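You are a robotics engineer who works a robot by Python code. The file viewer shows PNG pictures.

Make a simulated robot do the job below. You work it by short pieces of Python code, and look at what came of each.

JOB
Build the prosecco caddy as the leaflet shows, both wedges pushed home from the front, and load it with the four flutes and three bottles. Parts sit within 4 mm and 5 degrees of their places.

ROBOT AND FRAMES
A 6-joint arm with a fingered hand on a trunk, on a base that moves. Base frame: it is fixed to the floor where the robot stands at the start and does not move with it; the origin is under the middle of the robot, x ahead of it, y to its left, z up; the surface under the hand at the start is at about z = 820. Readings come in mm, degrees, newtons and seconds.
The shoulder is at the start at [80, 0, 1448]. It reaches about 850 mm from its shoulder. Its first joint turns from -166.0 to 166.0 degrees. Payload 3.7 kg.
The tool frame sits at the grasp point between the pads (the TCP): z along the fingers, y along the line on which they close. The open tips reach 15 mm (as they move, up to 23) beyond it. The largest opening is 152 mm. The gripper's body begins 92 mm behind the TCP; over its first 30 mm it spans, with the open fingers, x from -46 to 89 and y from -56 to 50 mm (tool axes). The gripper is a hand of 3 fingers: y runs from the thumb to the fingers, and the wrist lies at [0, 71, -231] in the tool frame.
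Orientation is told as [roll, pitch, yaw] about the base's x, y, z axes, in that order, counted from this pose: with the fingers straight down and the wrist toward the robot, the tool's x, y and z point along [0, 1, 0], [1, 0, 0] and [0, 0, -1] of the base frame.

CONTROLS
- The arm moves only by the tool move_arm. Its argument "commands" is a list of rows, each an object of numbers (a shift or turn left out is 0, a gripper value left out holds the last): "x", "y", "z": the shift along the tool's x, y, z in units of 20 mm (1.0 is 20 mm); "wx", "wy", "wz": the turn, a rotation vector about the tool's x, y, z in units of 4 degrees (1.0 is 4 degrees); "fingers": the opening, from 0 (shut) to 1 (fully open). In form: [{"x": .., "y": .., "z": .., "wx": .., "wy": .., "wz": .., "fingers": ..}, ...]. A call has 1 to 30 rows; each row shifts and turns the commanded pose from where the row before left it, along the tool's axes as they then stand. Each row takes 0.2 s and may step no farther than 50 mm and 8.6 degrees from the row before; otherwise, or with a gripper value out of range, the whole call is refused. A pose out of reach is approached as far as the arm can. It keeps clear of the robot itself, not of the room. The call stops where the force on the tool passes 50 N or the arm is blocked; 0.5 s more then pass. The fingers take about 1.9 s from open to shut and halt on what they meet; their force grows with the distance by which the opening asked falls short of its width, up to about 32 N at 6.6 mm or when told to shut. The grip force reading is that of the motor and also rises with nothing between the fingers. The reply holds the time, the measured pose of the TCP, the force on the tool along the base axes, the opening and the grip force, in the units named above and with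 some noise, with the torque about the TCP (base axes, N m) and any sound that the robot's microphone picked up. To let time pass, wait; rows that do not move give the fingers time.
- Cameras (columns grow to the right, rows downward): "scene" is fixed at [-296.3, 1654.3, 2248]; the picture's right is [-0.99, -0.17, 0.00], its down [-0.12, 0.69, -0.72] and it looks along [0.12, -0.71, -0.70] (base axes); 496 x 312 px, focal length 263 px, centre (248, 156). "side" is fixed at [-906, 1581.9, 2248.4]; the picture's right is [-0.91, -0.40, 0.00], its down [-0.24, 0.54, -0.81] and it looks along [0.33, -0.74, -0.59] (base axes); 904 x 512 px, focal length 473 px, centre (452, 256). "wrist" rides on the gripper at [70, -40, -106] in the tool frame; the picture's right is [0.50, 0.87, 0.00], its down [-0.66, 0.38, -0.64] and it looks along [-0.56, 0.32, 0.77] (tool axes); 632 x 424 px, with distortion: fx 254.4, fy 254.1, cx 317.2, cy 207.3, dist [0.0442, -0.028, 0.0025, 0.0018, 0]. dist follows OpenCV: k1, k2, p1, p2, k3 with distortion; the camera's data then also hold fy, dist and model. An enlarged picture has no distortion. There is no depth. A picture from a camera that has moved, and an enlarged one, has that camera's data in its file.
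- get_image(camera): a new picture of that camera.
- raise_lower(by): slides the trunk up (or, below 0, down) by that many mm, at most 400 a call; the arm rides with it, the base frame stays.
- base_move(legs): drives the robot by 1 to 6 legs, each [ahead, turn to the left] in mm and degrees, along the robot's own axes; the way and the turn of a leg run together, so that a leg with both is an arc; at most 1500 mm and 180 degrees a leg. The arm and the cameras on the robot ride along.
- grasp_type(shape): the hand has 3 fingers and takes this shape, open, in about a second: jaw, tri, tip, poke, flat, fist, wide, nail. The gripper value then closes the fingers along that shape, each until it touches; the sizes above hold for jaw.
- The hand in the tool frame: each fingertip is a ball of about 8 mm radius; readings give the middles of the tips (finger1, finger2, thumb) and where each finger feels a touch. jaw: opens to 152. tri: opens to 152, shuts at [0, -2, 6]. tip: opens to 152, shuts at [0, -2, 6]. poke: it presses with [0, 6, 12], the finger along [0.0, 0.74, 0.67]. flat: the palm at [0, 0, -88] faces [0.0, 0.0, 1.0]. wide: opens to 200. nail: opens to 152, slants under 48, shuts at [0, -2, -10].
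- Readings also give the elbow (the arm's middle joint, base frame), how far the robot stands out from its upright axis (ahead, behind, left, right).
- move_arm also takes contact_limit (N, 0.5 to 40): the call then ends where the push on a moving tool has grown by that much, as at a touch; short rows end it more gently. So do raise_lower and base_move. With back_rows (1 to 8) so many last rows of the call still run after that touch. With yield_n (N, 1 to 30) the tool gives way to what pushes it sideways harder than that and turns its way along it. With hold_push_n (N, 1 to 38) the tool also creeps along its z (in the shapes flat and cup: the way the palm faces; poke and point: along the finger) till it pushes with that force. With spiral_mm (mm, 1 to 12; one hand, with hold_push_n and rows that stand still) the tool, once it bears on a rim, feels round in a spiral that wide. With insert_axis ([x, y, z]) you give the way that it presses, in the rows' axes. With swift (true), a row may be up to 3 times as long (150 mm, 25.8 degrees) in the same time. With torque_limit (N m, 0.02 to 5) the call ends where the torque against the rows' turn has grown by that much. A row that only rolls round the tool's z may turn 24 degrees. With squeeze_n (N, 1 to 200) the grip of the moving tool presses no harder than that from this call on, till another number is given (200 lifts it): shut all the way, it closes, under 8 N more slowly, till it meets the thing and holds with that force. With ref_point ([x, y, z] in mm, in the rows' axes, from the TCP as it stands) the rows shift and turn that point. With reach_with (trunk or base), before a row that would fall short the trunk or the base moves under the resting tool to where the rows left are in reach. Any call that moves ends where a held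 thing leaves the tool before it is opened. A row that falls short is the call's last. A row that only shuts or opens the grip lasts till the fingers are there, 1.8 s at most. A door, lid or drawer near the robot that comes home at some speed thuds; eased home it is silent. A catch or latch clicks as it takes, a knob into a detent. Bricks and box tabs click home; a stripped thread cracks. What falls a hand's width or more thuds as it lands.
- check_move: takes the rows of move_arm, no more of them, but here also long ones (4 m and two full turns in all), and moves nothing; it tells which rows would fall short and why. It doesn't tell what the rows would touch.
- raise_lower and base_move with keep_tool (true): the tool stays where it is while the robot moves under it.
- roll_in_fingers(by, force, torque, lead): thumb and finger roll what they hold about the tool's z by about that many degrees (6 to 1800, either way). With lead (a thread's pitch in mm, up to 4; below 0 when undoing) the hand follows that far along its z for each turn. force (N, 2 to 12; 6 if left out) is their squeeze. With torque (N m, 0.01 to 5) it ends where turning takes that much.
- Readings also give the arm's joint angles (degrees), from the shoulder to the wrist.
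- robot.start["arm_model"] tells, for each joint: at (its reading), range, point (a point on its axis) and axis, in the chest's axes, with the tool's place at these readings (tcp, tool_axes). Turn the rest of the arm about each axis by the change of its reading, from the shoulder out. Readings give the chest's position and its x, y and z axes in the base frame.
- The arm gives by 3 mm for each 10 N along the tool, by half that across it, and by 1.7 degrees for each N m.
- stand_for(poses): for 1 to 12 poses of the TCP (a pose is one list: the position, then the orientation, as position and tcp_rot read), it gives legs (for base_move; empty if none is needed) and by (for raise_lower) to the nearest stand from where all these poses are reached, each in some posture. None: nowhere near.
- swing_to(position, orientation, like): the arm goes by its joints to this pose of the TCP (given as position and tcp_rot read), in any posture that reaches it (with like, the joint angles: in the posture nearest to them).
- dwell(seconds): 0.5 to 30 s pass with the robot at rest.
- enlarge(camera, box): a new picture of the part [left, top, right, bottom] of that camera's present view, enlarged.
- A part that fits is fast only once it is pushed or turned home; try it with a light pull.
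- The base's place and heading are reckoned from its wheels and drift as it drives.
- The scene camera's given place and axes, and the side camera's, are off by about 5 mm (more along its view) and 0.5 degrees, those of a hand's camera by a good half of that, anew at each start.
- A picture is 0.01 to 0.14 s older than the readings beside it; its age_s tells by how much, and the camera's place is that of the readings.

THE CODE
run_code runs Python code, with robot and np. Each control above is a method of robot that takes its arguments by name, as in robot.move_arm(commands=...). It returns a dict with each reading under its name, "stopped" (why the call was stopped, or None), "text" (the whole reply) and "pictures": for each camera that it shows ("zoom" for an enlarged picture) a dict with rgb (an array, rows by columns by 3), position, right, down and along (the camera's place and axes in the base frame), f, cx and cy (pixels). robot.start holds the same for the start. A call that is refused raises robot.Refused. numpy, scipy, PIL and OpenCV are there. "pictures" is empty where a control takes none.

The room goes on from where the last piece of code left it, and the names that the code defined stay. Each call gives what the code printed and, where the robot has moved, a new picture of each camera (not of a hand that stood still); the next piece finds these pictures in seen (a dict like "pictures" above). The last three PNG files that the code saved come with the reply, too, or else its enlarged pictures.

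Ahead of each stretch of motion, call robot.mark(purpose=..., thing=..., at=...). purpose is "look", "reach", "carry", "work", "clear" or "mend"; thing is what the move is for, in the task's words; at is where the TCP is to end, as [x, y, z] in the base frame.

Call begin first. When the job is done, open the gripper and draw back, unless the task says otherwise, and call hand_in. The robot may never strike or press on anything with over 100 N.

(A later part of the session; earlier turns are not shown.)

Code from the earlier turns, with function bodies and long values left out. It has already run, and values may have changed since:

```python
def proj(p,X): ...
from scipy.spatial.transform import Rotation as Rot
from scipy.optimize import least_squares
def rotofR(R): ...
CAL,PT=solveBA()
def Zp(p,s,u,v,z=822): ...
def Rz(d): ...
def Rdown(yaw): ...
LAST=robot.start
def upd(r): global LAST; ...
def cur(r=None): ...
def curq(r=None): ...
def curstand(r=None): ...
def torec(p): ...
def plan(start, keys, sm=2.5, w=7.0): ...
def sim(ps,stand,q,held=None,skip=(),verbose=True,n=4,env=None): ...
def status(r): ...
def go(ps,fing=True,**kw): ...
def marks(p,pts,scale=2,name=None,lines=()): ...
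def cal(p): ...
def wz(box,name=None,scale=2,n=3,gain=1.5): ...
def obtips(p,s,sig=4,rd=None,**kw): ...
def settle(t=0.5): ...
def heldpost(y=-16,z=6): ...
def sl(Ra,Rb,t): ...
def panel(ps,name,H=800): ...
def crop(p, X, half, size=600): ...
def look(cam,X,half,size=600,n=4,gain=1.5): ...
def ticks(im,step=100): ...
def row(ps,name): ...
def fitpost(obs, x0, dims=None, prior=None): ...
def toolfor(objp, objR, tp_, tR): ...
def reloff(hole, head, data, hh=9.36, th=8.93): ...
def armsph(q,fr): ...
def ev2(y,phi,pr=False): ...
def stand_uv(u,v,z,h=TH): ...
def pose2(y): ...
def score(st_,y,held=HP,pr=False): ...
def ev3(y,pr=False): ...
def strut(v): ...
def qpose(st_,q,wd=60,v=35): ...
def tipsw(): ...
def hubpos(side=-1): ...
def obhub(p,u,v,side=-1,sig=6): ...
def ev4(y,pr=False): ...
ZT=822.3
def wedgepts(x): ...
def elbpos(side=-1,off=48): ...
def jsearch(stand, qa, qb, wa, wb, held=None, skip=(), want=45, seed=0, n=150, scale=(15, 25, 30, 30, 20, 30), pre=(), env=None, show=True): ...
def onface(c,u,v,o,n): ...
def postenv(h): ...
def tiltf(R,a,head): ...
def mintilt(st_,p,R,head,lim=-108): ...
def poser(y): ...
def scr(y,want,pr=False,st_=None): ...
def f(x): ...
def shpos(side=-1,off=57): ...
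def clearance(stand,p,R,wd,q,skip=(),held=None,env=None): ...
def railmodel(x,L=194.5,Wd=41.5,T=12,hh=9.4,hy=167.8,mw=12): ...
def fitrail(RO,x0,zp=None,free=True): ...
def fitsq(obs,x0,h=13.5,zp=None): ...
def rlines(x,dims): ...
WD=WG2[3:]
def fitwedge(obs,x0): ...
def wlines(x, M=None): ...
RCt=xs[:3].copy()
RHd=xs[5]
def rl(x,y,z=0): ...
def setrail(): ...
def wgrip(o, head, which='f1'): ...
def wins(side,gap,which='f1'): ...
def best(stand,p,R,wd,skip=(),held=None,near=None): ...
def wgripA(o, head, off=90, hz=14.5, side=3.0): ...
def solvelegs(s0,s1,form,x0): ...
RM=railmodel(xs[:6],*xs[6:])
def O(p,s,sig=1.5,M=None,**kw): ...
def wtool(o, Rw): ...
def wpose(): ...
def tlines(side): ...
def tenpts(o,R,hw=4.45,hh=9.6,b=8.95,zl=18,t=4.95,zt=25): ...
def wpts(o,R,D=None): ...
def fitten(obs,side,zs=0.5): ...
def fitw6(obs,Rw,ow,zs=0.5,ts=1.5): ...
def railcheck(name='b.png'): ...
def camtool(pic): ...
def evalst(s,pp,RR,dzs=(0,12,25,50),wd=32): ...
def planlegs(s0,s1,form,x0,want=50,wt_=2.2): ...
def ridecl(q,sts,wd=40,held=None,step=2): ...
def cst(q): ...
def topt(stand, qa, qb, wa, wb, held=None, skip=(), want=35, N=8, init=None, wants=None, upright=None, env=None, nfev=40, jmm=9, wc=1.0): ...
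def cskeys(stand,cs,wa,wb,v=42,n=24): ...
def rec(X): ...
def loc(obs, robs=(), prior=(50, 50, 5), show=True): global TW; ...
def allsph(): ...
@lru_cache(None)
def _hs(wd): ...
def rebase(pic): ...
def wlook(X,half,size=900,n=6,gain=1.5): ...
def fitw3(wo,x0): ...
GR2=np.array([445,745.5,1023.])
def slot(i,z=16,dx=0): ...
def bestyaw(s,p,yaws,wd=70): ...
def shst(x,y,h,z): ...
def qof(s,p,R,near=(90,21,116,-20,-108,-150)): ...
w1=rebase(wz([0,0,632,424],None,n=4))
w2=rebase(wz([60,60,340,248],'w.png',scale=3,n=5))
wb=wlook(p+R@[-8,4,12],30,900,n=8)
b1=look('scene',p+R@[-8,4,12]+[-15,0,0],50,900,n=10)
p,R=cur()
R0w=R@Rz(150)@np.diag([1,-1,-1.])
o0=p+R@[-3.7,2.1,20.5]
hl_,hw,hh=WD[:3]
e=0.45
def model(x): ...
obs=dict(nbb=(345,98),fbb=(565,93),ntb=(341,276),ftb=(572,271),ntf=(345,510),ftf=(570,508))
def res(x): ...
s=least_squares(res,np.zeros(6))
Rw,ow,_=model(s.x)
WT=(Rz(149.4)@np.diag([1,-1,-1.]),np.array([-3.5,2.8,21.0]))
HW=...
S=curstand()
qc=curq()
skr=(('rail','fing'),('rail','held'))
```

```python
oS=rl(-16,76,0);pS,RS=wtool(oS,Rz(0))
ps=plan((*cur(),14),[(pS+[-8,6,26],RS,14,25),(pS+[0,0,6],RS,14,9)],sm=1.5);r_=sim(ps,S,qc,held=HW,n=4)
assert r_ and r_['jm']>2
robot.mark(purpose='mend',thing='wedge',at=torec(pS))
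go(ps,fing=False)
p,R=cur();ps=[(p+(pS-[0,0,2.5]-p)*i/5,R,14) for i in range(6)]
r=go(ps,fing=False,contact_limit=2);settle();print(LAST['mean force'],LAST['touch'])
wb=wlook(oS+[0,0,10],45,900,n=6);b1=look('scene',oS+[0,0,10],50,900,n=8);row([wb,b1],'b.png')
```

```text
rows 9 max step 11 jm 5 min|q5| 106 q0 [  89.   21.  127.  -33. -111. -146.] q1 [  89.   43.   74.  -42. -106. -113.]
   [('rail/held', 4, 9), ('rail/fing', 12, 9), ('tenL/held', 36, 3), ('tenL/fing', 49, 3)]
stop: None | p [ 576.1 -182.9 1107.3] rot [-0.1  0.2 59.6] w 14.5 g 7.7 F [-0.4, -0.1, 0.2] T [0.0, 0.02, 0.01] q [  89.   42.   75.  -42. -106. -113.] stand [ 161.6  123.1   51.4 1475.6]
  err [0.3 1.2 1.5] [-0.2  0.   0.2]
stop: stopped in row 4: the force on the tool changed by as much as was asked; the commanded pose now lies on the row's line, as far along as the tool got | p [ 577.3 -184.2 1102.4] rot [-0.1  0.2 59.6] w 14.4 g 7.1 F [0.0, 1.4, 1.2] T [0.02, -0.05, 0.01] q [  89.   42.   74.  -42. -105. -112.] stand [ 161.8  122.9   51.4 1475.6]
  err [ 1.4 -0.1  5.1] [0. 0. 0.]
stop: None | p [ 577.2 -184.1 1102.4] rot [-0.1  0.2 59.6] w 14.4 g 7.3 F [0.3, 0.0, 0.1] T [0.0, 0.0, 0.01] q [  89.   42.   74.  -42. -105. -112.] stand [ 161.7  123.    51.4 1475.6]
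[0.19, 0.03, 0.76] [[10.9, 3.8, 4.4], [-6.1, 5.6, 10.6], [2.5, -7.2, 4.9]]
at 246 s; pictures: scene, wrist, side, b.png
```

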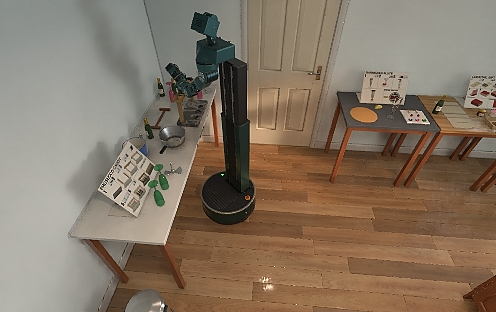

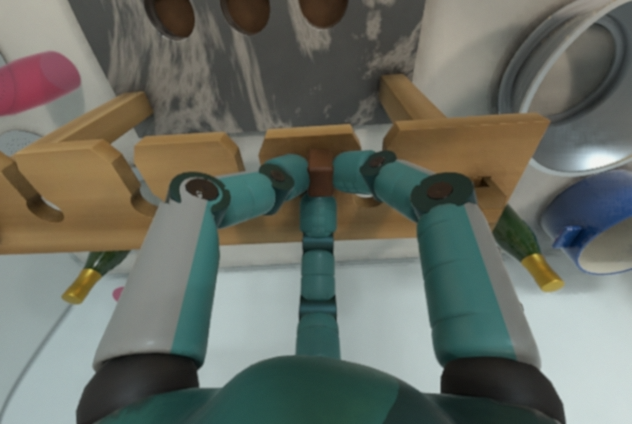

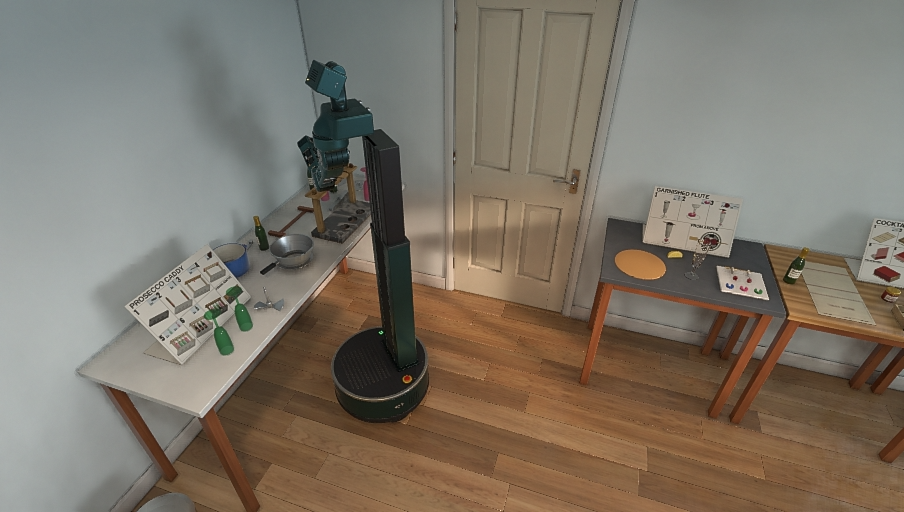

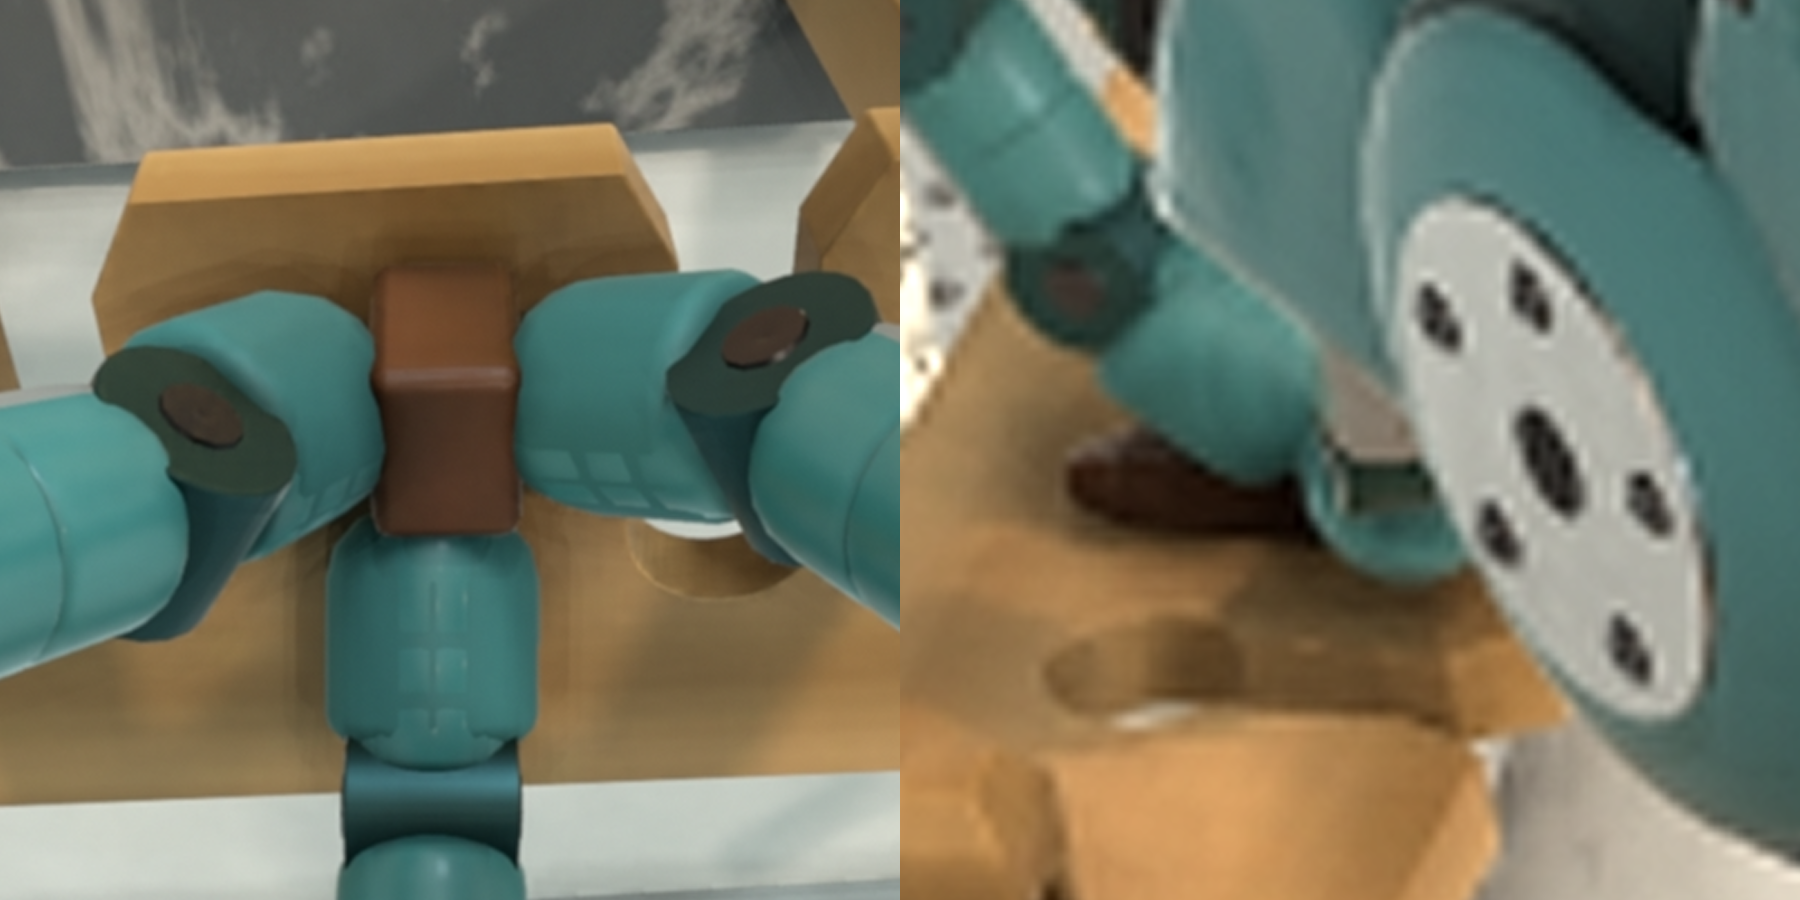

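```python
p,R=cur();hc=p+R@np.array([-3.5,2.8,0])+Rz(0)@[-8.9,0,0]
oS=np.r_[(p+R@np.array([-3.5,2.8,0]))[:2],RCt[2]];GD=3.5;GZ=20
pB,RB=wgrip(oS,0)
keys=[(p+[0,0,2.5],R,24,3),(np.r_[hc[:2],p[2]+8],R,40,5),(np.r_[hc[:2],p[2]+8],RB,40,5),(pB+[1,0,5],RB,38,5)]
ps=plan((p,R,14.4),keys,sm=1.0,w=8);r_=sim(ps,curstand(),curq(),skip=skr)
print(np.round([np.r_[a-p,rotofR(b)[2],w] for a,b,w in ps],1))
robot.mark(purpose='mend',thing='wedge',at=torec(pB))
go(ps);settle()
wb=wlook(oS+[0,0,10],45,1000,n=6);row([wb['rgb'],marks(wb,{},1,lines=wlines(None,(Rz(0),oS)))],'b.png')
```

```text
rows 13 max step 7 jm 5 min|q5| 88 q0 [  89.   42.   74.  -42. -106. -113.] q1 [  95.   33.   94.  -10.  -88. -167.]
   [('tenL/fing', 38, 13), ('postL/fing', 52, 13), ('column/arm', 69, 0), ('rail/hand', 96, 0)]
[[  0.   -0.    0.   59.6  14.4]
 [ -0.    0.    1.3  59.6  19.2]
 [ -1.8   0.3   4.7  59.6  30.3]
 [ -4.2   0.6   7.7  60.9  39. ]
 [ -4.5   0.6   8.   67.7  40. ]
 [ -4.5   0.6   8.   75.7  40. ]
 [ -4.5   0.6   8.   83.2  40. ]
 [ -4.5   0.6   8.   90.8  40. ]
 [ -4.5   0.6   8.   98.3  40. ]
 [ -4.5   0.6   8.  106.3  40. ]
 [ -4.5   0.6   8.  113.8  40. ]
 [ -5.1   0.6   7.1 119.6  39.7]
 [ -7.7   0.6   3.1 120.   38.5]
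 [ -8.9   0.6   1.4 120.   38. ]]
stop: None | p [ 565.7 -183.4 1103.7] rot [ -0.2   0.2 119.7] w 39.5 g 0.1 F [0.4, 0.2, 0.1] T [0.0, -0.01, 0.0] q [  95.   32.   94.  -10.  -88. -167.] stand [ 161.6  123.    51.4 1475.6]
  err [-2.6  0.  -0.1] [-0.1 -0.3 -0.3]
stop: None | p [ 565.7 -183.4 1103.6] rot [ -0.2   0.2 119.6] w 39.5 g 0.0 F [-0.3, -0.3, 0.2] T [0.01, 0.0, 0.02] q [  95.   32.   94.  -10.  -88. -167.] stand [ 161.8  123.    51.4 1475.6]
at 250 s; pictures: scene, wrist, side, b.png
```

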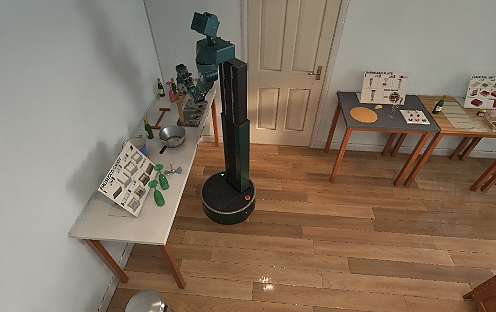

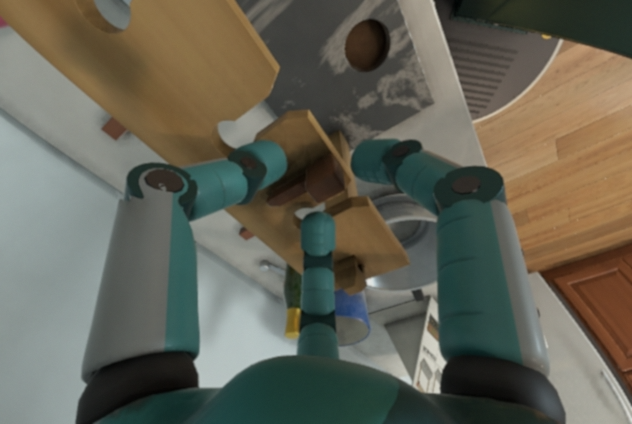

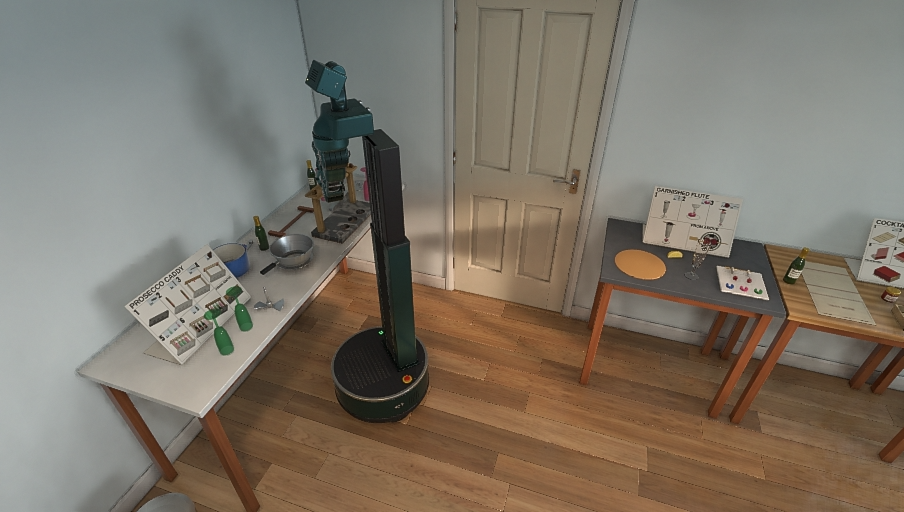

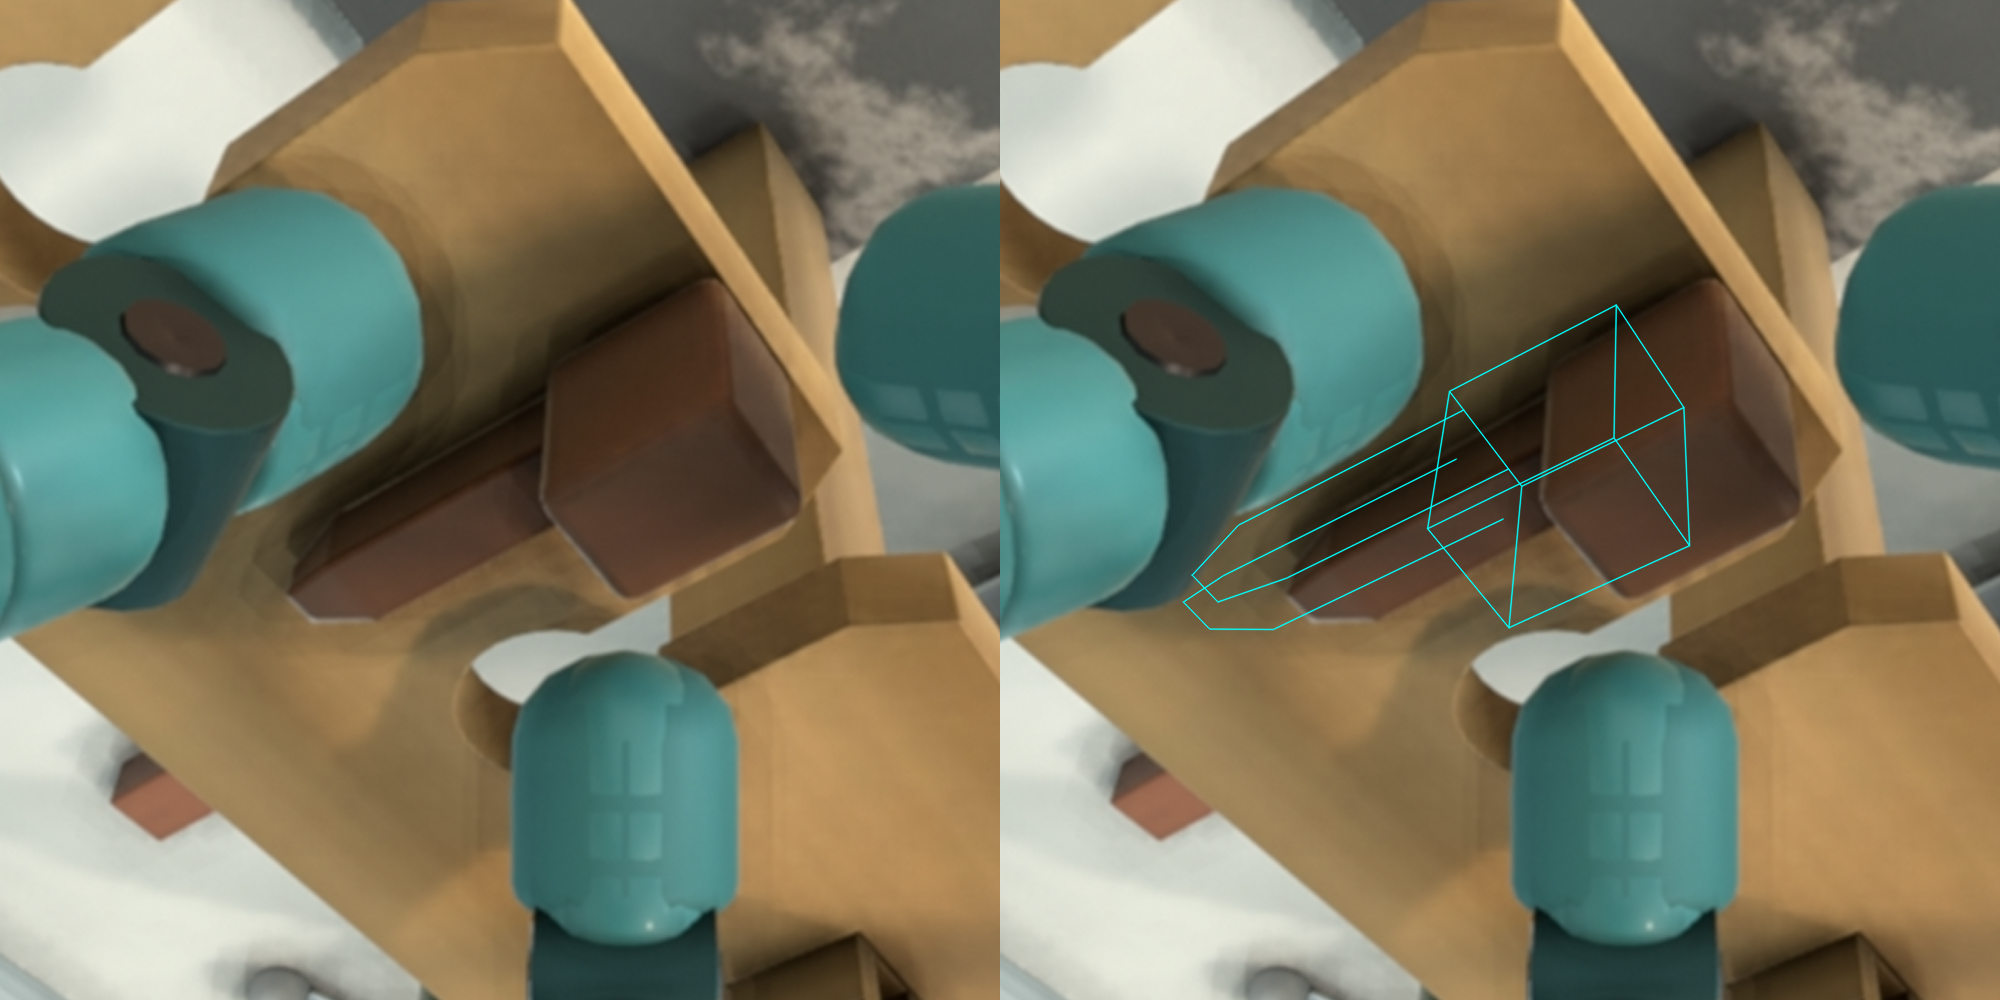

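```python
def fitw3(wo,x0,z=ZT,zs=0.5):
    e=0.45;D=WD.copy()
    def res(x):
        M=wpts(np.array([x[0],x[1],z+x[3]]),Rz(x[2]));return np.concatenate([(proj(cal(p),M[k])-uv)/(3 if k[0] in 'tp' else 6) for p,d in wo for k,uv in d.items()]+[[x[3]/zs]])
    s=least_squares(res,np.r_[x0,0],loss='soft_l1');print(np.round(s.fun,1));return s.x
wo=[(wb,dict(ntb=(722,410),ftb=(803,513),ntf=(535,498),ftf=(624,603),nbb=(712,272),pnt=(287,596),pft=(313,621),tft=(376,619)))]
x=fitw3(wo,[oS[0]-10,oS[1],0],RCt[2]);print(x,x[:2]-oS[:2],fitw3(wo,x[:3],RCt[2],5))
for k,uv in dict(m2lt=(561,42),m1rt=(842,452),m1lt=(959,622)).items(): print(k,np.round(Zp(wb,1,*uv,RCt[2])-RM[k],1))
```

```text
[ 0.2 -1.  -0.2 -0.2  0.1  1.3 -0.7  0.2  0.2  0.2 -0.3 -0.3 -0.   0.2  0.4 -0.  -0. ]
[ 0.2 -1.  -0.2 -0.2  0.1  1.3 -0.8  0.2  0.2  0.2 -0.3 -0.3 -0.   0.2  0.4 -0.  -0. ]
[ 572.31 -180.91    3.12   -0.01] [-9.3   2.52] [ 572.33 -180.88    3.12   -0.05]
m2lt [-0.4  0.3 -0.1]
m1rt [-0.2  0.1 -0.1]
m1lt [-0.1  0.2 -0.2]
at 250 s; pictures: none, as the robot has not moved
```

```python
oS=np.array([x[0],x[1],RCt[2]]);GD=4.0;GZ=20.5
pB,RB=wgrip(oS,3.1);RB=Rdown(122)
ps=plan((*cur(),39),[(pB,RB,39,5)],sm=1.0);r_=sim(ps,curstand(),curq(),skip=skr)
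go(ps);
wb=wlook(oS+[0,0,10],45,900,n=5);row([wb['rgb'],marks(wb,{},1,lines=wlines(None,(Rz(3.1),oS)))],'b.png')
```

```text
rows 3 max step 1 jm 3 min|q5| 88 q0 [  95.   32.   95.  -10.  -88. -167.] q1 [  96.   31.   96.   -8.  -88. -169.]
   [('tenL/fing', 32, 3), ('postL/fing', 47, 3), ('column/arm', 69, 0), ('rail/hand', 92, 3)]
stop: None | p [ 559.8 -181.1 1098.4] rot [ -0.2   0.  122.5] w 39.5 g 0.1 F [-1.4, 0.0, -0.1] T [-0.02, -0.01, 0.01] q [  96.   31.   96.   -8.  -87. -170.] stand [ 161.5  123.1   51.4 1475.6]
  err [ 1.3  0.5 -0.9] [ 0.1 -0.2  0.5]
at 250 s; pictures: scene, wrist, side, b.png
```

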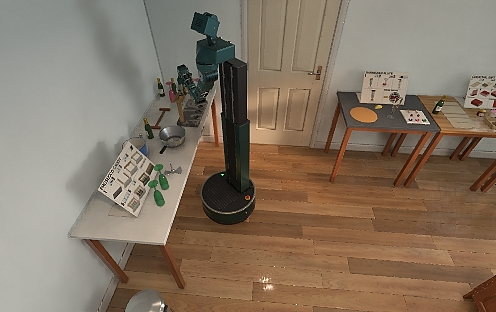

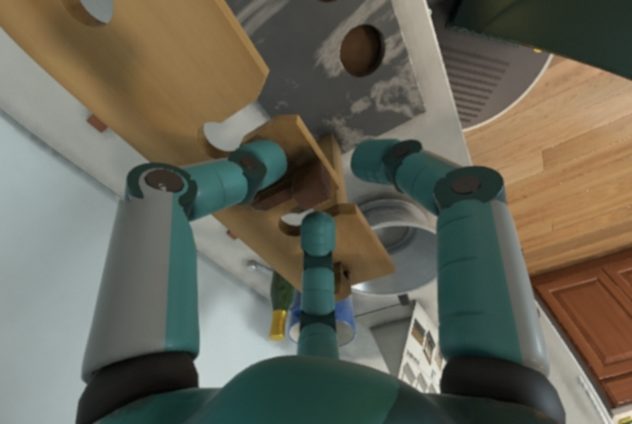

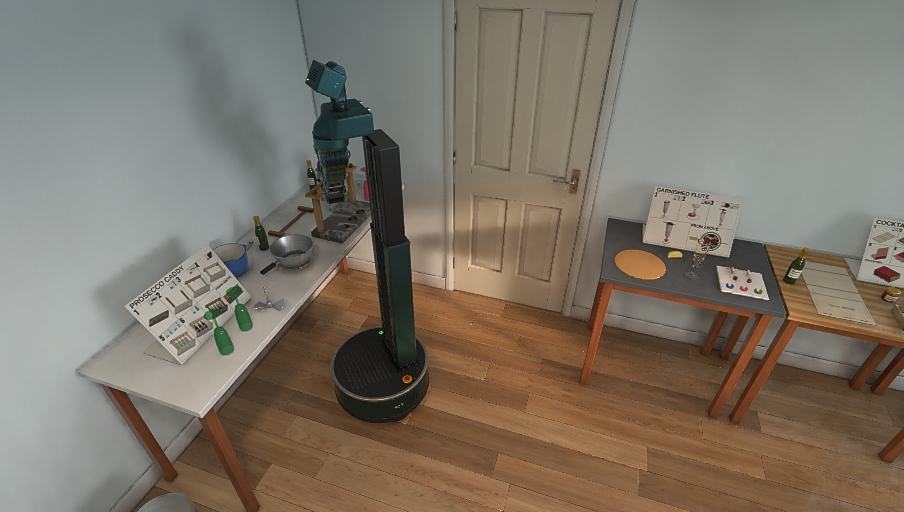

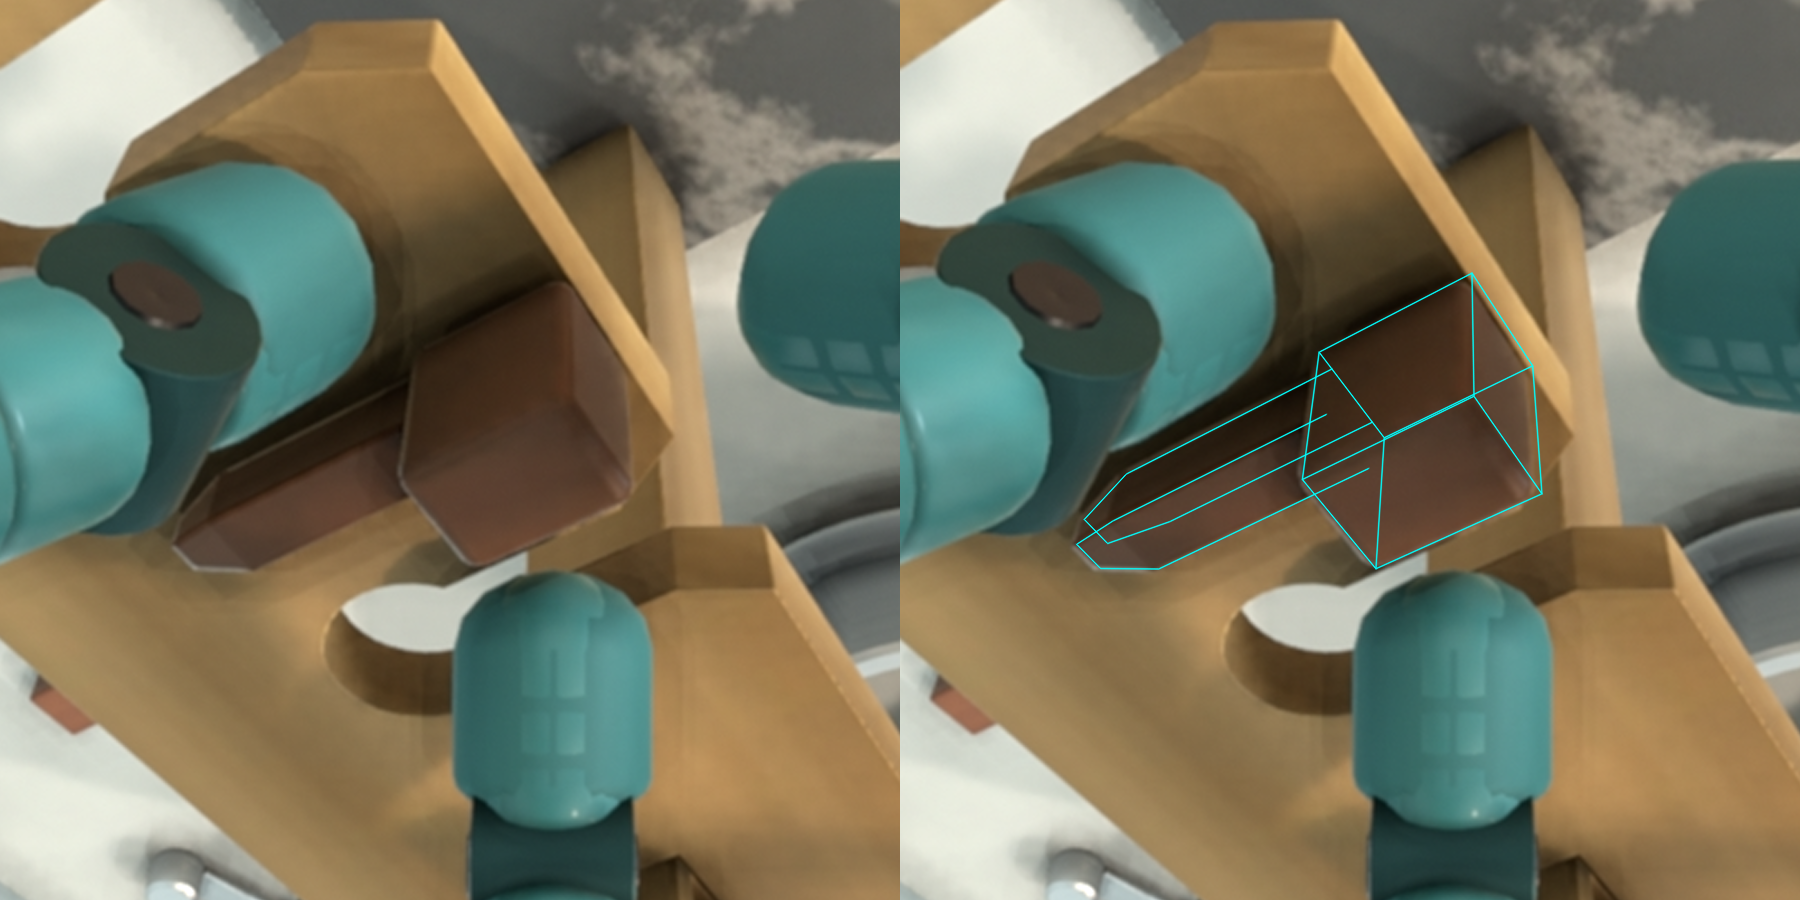

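```python
r=upd(robot.move_arm(commands=[{'fingers':0}],squeeze_n=7.5));status(r);settle(0.7)
print(LAST['fingertips'],LAST.get('touch'),LAST['mean force'])
wb=wlook(oS+[4,0,10],40,1100,n=6);row([wb],'b.png')
```

```text
stop: None | p [ 560.  -181.4 1098.7] rot [ -0.2   0.  122.5] w 11.9 g 7.3 F [0.2, -0.3, 0.0] T [0.0, 0.0, 0.01] q [  96.   31.   96.   -8.  -87. -170.] stand [ 161.6  123.    51.4 1475.6]
stop: None | p [ 560.1 -181.4 1098.5] rot [ -0.2   0.  122.4] w 10.8 g 7.9 F [-0.3, 0.2, 0.4] T [0.0, -0.02, -0.03] q [  96.   31.   96.   -8.  -87. -170.] stand [ 161.7  123.    51.4 1475.6]
[[9.8, 6.1, 5.3], [-15.0, 8.1, 6.0], [0.5, -12.8, 5.7]] [[5.5, 2.7, 5.2], [-11.3, 2.8, 4.8], [-3.5, -8.3, 5.7]] [0.04, 0.0, 0.15]
at 253 s; pictures: scene, wrist, side, b.png
```

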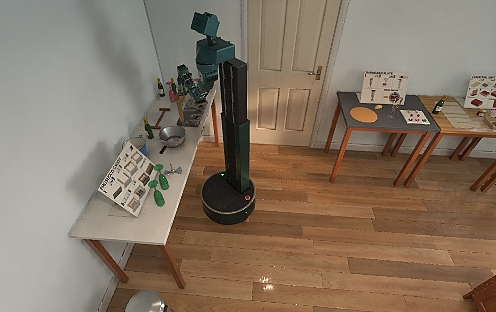

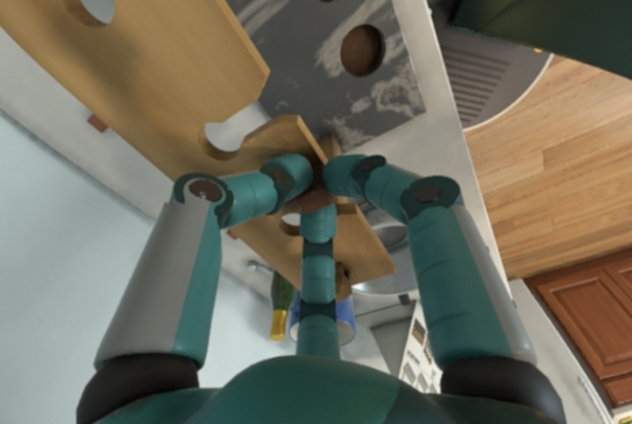

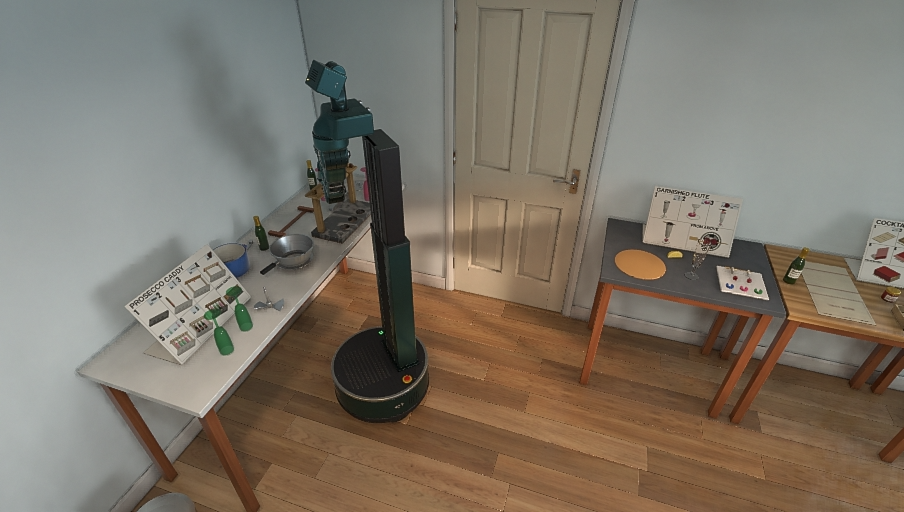

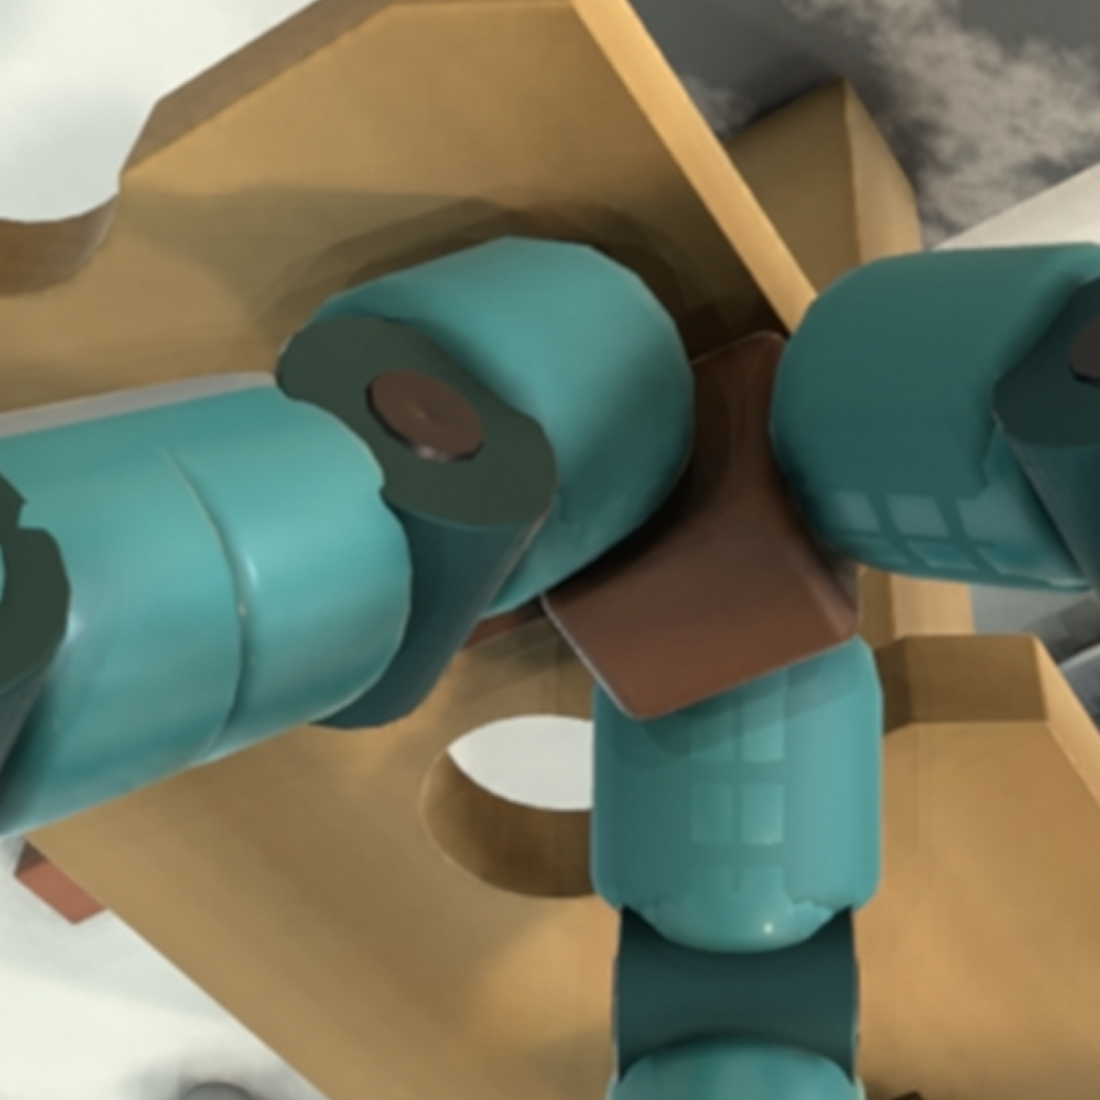

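```python
def edgefit(pic,lines,x0,z):
    # lines: (model point a, model point b, [pixels on that silhouette edge]); x=(x,y,heading)
    c=cal(pic)
    def res(x):
        R=Rz(x[2]);o=np.array([x[0],x[1],z]);r=[]
        for a_,b_,px in lines:
            A,B=proj(c,o+R@np.array(a_)),proj(c,o+R@np.array(b_));n=np.array([-(B-A)[1],(B-A)[0]]);n/=np.linalg.norm(n)
            r+=[(np.array(u)-A)@n/2 for u in px]
        return np.array(r)
    s=least_squares(res,x0);print(np.round(s.fun,1));return s.x
e=0.4;Lh=-17.85;hw=6.18;hh=21.09
LN=[((-1,hw-e,hh-e),(Lh,hw-e,hh-e),[(660,716),(845,642)]),((-e,-hw,hh-e),(-e,hw,hh-e),[(548,612),(622,710)]),((0,3.84,8),(26,3.84,8),[(470,647),(540,615)]),((0,-hw+e,e),(Lh,-hw+e,e),[(700,362),(760,335)])]
x=edgefit(wb,LN,[*oS[:2],3],RCt[2]);print(x);print(edgefit(wb,LN[:2]+LN[3:],[*oS[:2],3],RCt[2]))
o_=np.array([x[0],x[1],RCt[2]]);Lw=wlines(None,(Rz(x[2]),o_))
b1=look('scene',o_+[5,0,10],50,900,n=8);a1=look('side',o_+[5,0,10],50,900,n=8)
row([marks(wb,{},1,lines=Lw)],'a.png');row([marks(a1,{},1,lines=Lw),marks(b1,{},1,lines=Lw)],'b.png')
```

```text
[ 5.1  4.3  0.3 -0.4  0.6  2.  -3.3 -3.4]
[ 574.1  -178.63   -0.15]
[ 2.   4.9 -1.1  1.1 -3.9 -2.7]
[ 574.07 -177.97    2.45]
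at 253 s; pictures: a.png, b.png
```

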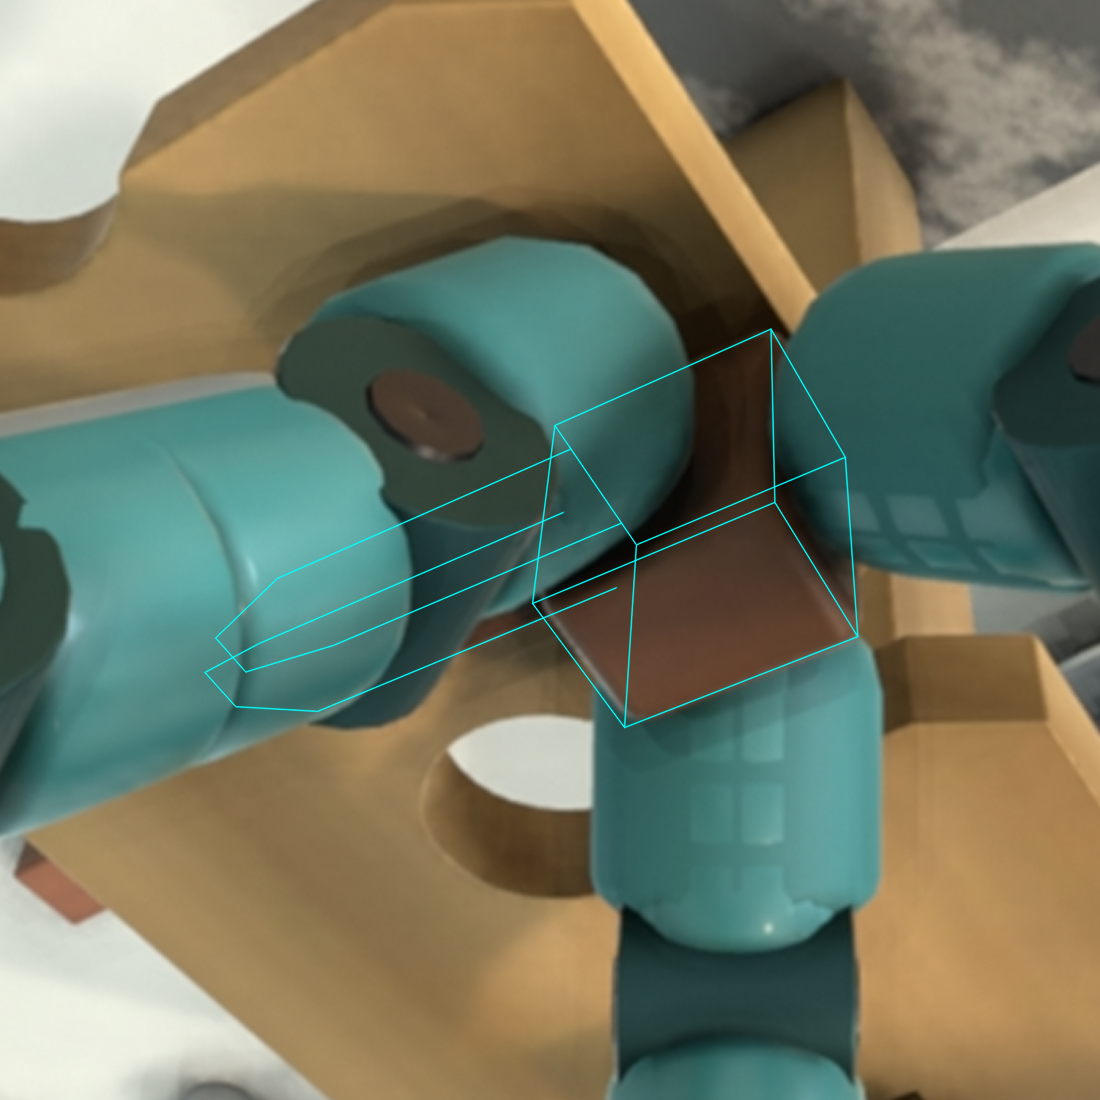

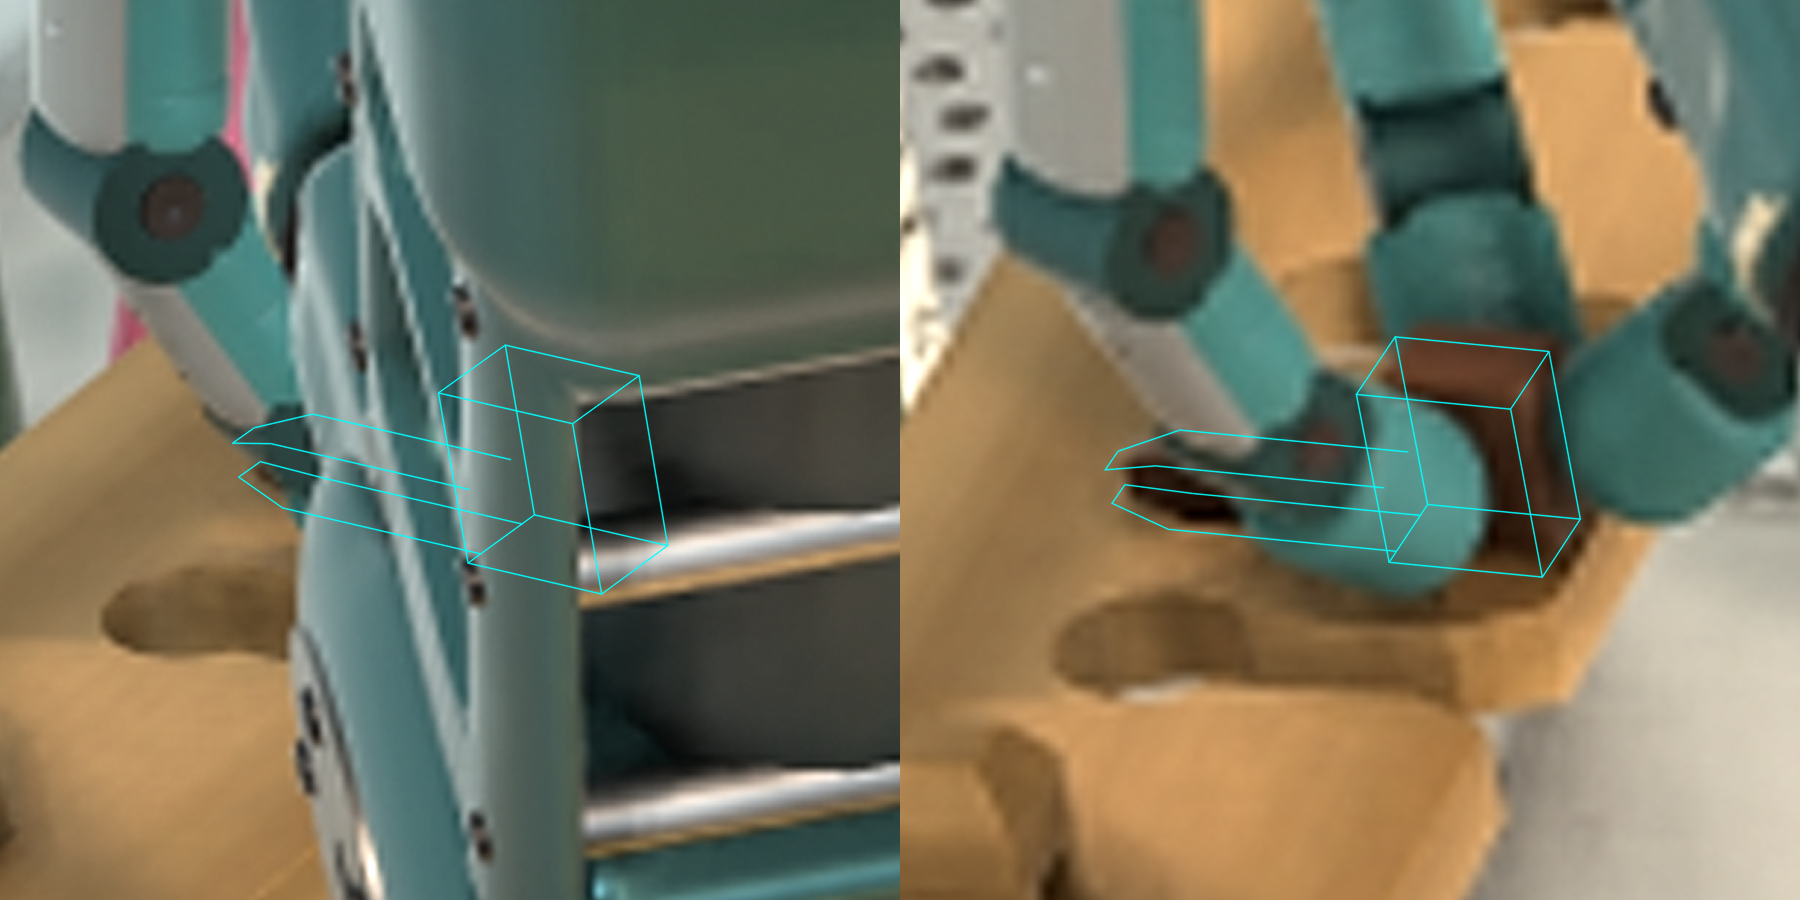

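```python
p,R=cur();WT=(R.T@Rz(0.3),R.T@(np.array([574.1,-178.5,RCt[2]])-p));print(WT)
HW=np.array([[*(WT[0]@np.array(v)+WT[1]),r] for v,r in (((-9,0,6),8),((-9,0,15),8),((5,0,4),4.5),((14,0,4),4.5),((23,0,4),4.5),((30,0,4),4))])
Rw3=Rz(RHd-1.5);pi_,Ri=wtool(rl(-9-33.6-7,168.5,4),Rw3)
pm=wtool(rl(-50,125,8),Rw3)[0]
ps=plan((p,R,11),[(p+[-2,1,7],R,11,6),(pm,Ri,11,20),(pi_,Ri,11,16)],sm=1.3);r_=sim(ps,curstand(),curq(),held=HW,skip=skr)
robot.mark(purpose='carry',thing='wedge',at=torec(wtool(rl(-9,167.7,0),Rw3)[0]))
assert r_
go(ps,fing=False);settle();print(LAST['fingertips'],LAST.get('touch'))
wb=wlook(rl(-30,160,8),55,1300,n=8,gain=1.8);row([wb],'a.png')
b1=look('scene',rl(-25,167.7,10),50,900,n=8);a1=look('side',rl(-25,167.7,10),50,900,n=8);row([a1,b1],'b.png')
```

```text
(array([[-0.85, -0.53, -0.  ],
       [-0.53,  0.85, -0.  ],
       [ 0.  ,  0.  , -1.  ]]), array([-13.31,  -5.02,  19.78]))
  rows 8 max step 5 jm 1 min|q5| 87 q0 [  96.   31.   96.   -8.  -87. -170.] q1 [  90.   20.  117.  -11.  -98. -168.]
   [('tenL/held', 7, 8), ('postL/held', 17, 8), ('tenL/fing', 29, 4), ('postL/fing', 43, 8)]
stop: None | p [ 528.6  -96.4 1103.7] rot [ -0.1  -0.1 123.6] w 10.6 g 7.6 F [1.0, -1.0, -0.4] T [0.02, 0.02, 0.01] q [  90.   20.  116.  -11.  -98. -168.] stand [ 161.5  123.    51.4 1475.6]
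  err [ 1.1 -0.1  1.2] [ 0.   0.1 -0.3]
stop: None | p [ 528.7  -96.5 1103.6] rot [ -0.1  -0.2 123.7] w 10.3 g 7.5 F [0.4, -0.9, 0.4] T [-0.03, -0.05, 0.0] q [  90.   20.  116.  -11.  -98. -168.] stand [ 161.6  123.1   51.4 1475.6]
[[10.0, 6.3, 5.8], [-15.0, 8.1, 6.0], [0.5, -12.8, 5.7]] [[5.3, 2.2, 6.1], [-11.0, 3.4, 6.1], [-2.8, -8.2, 7.1]]
at 255 s; pictures: scene, wrist, side, a.png, b.png
```

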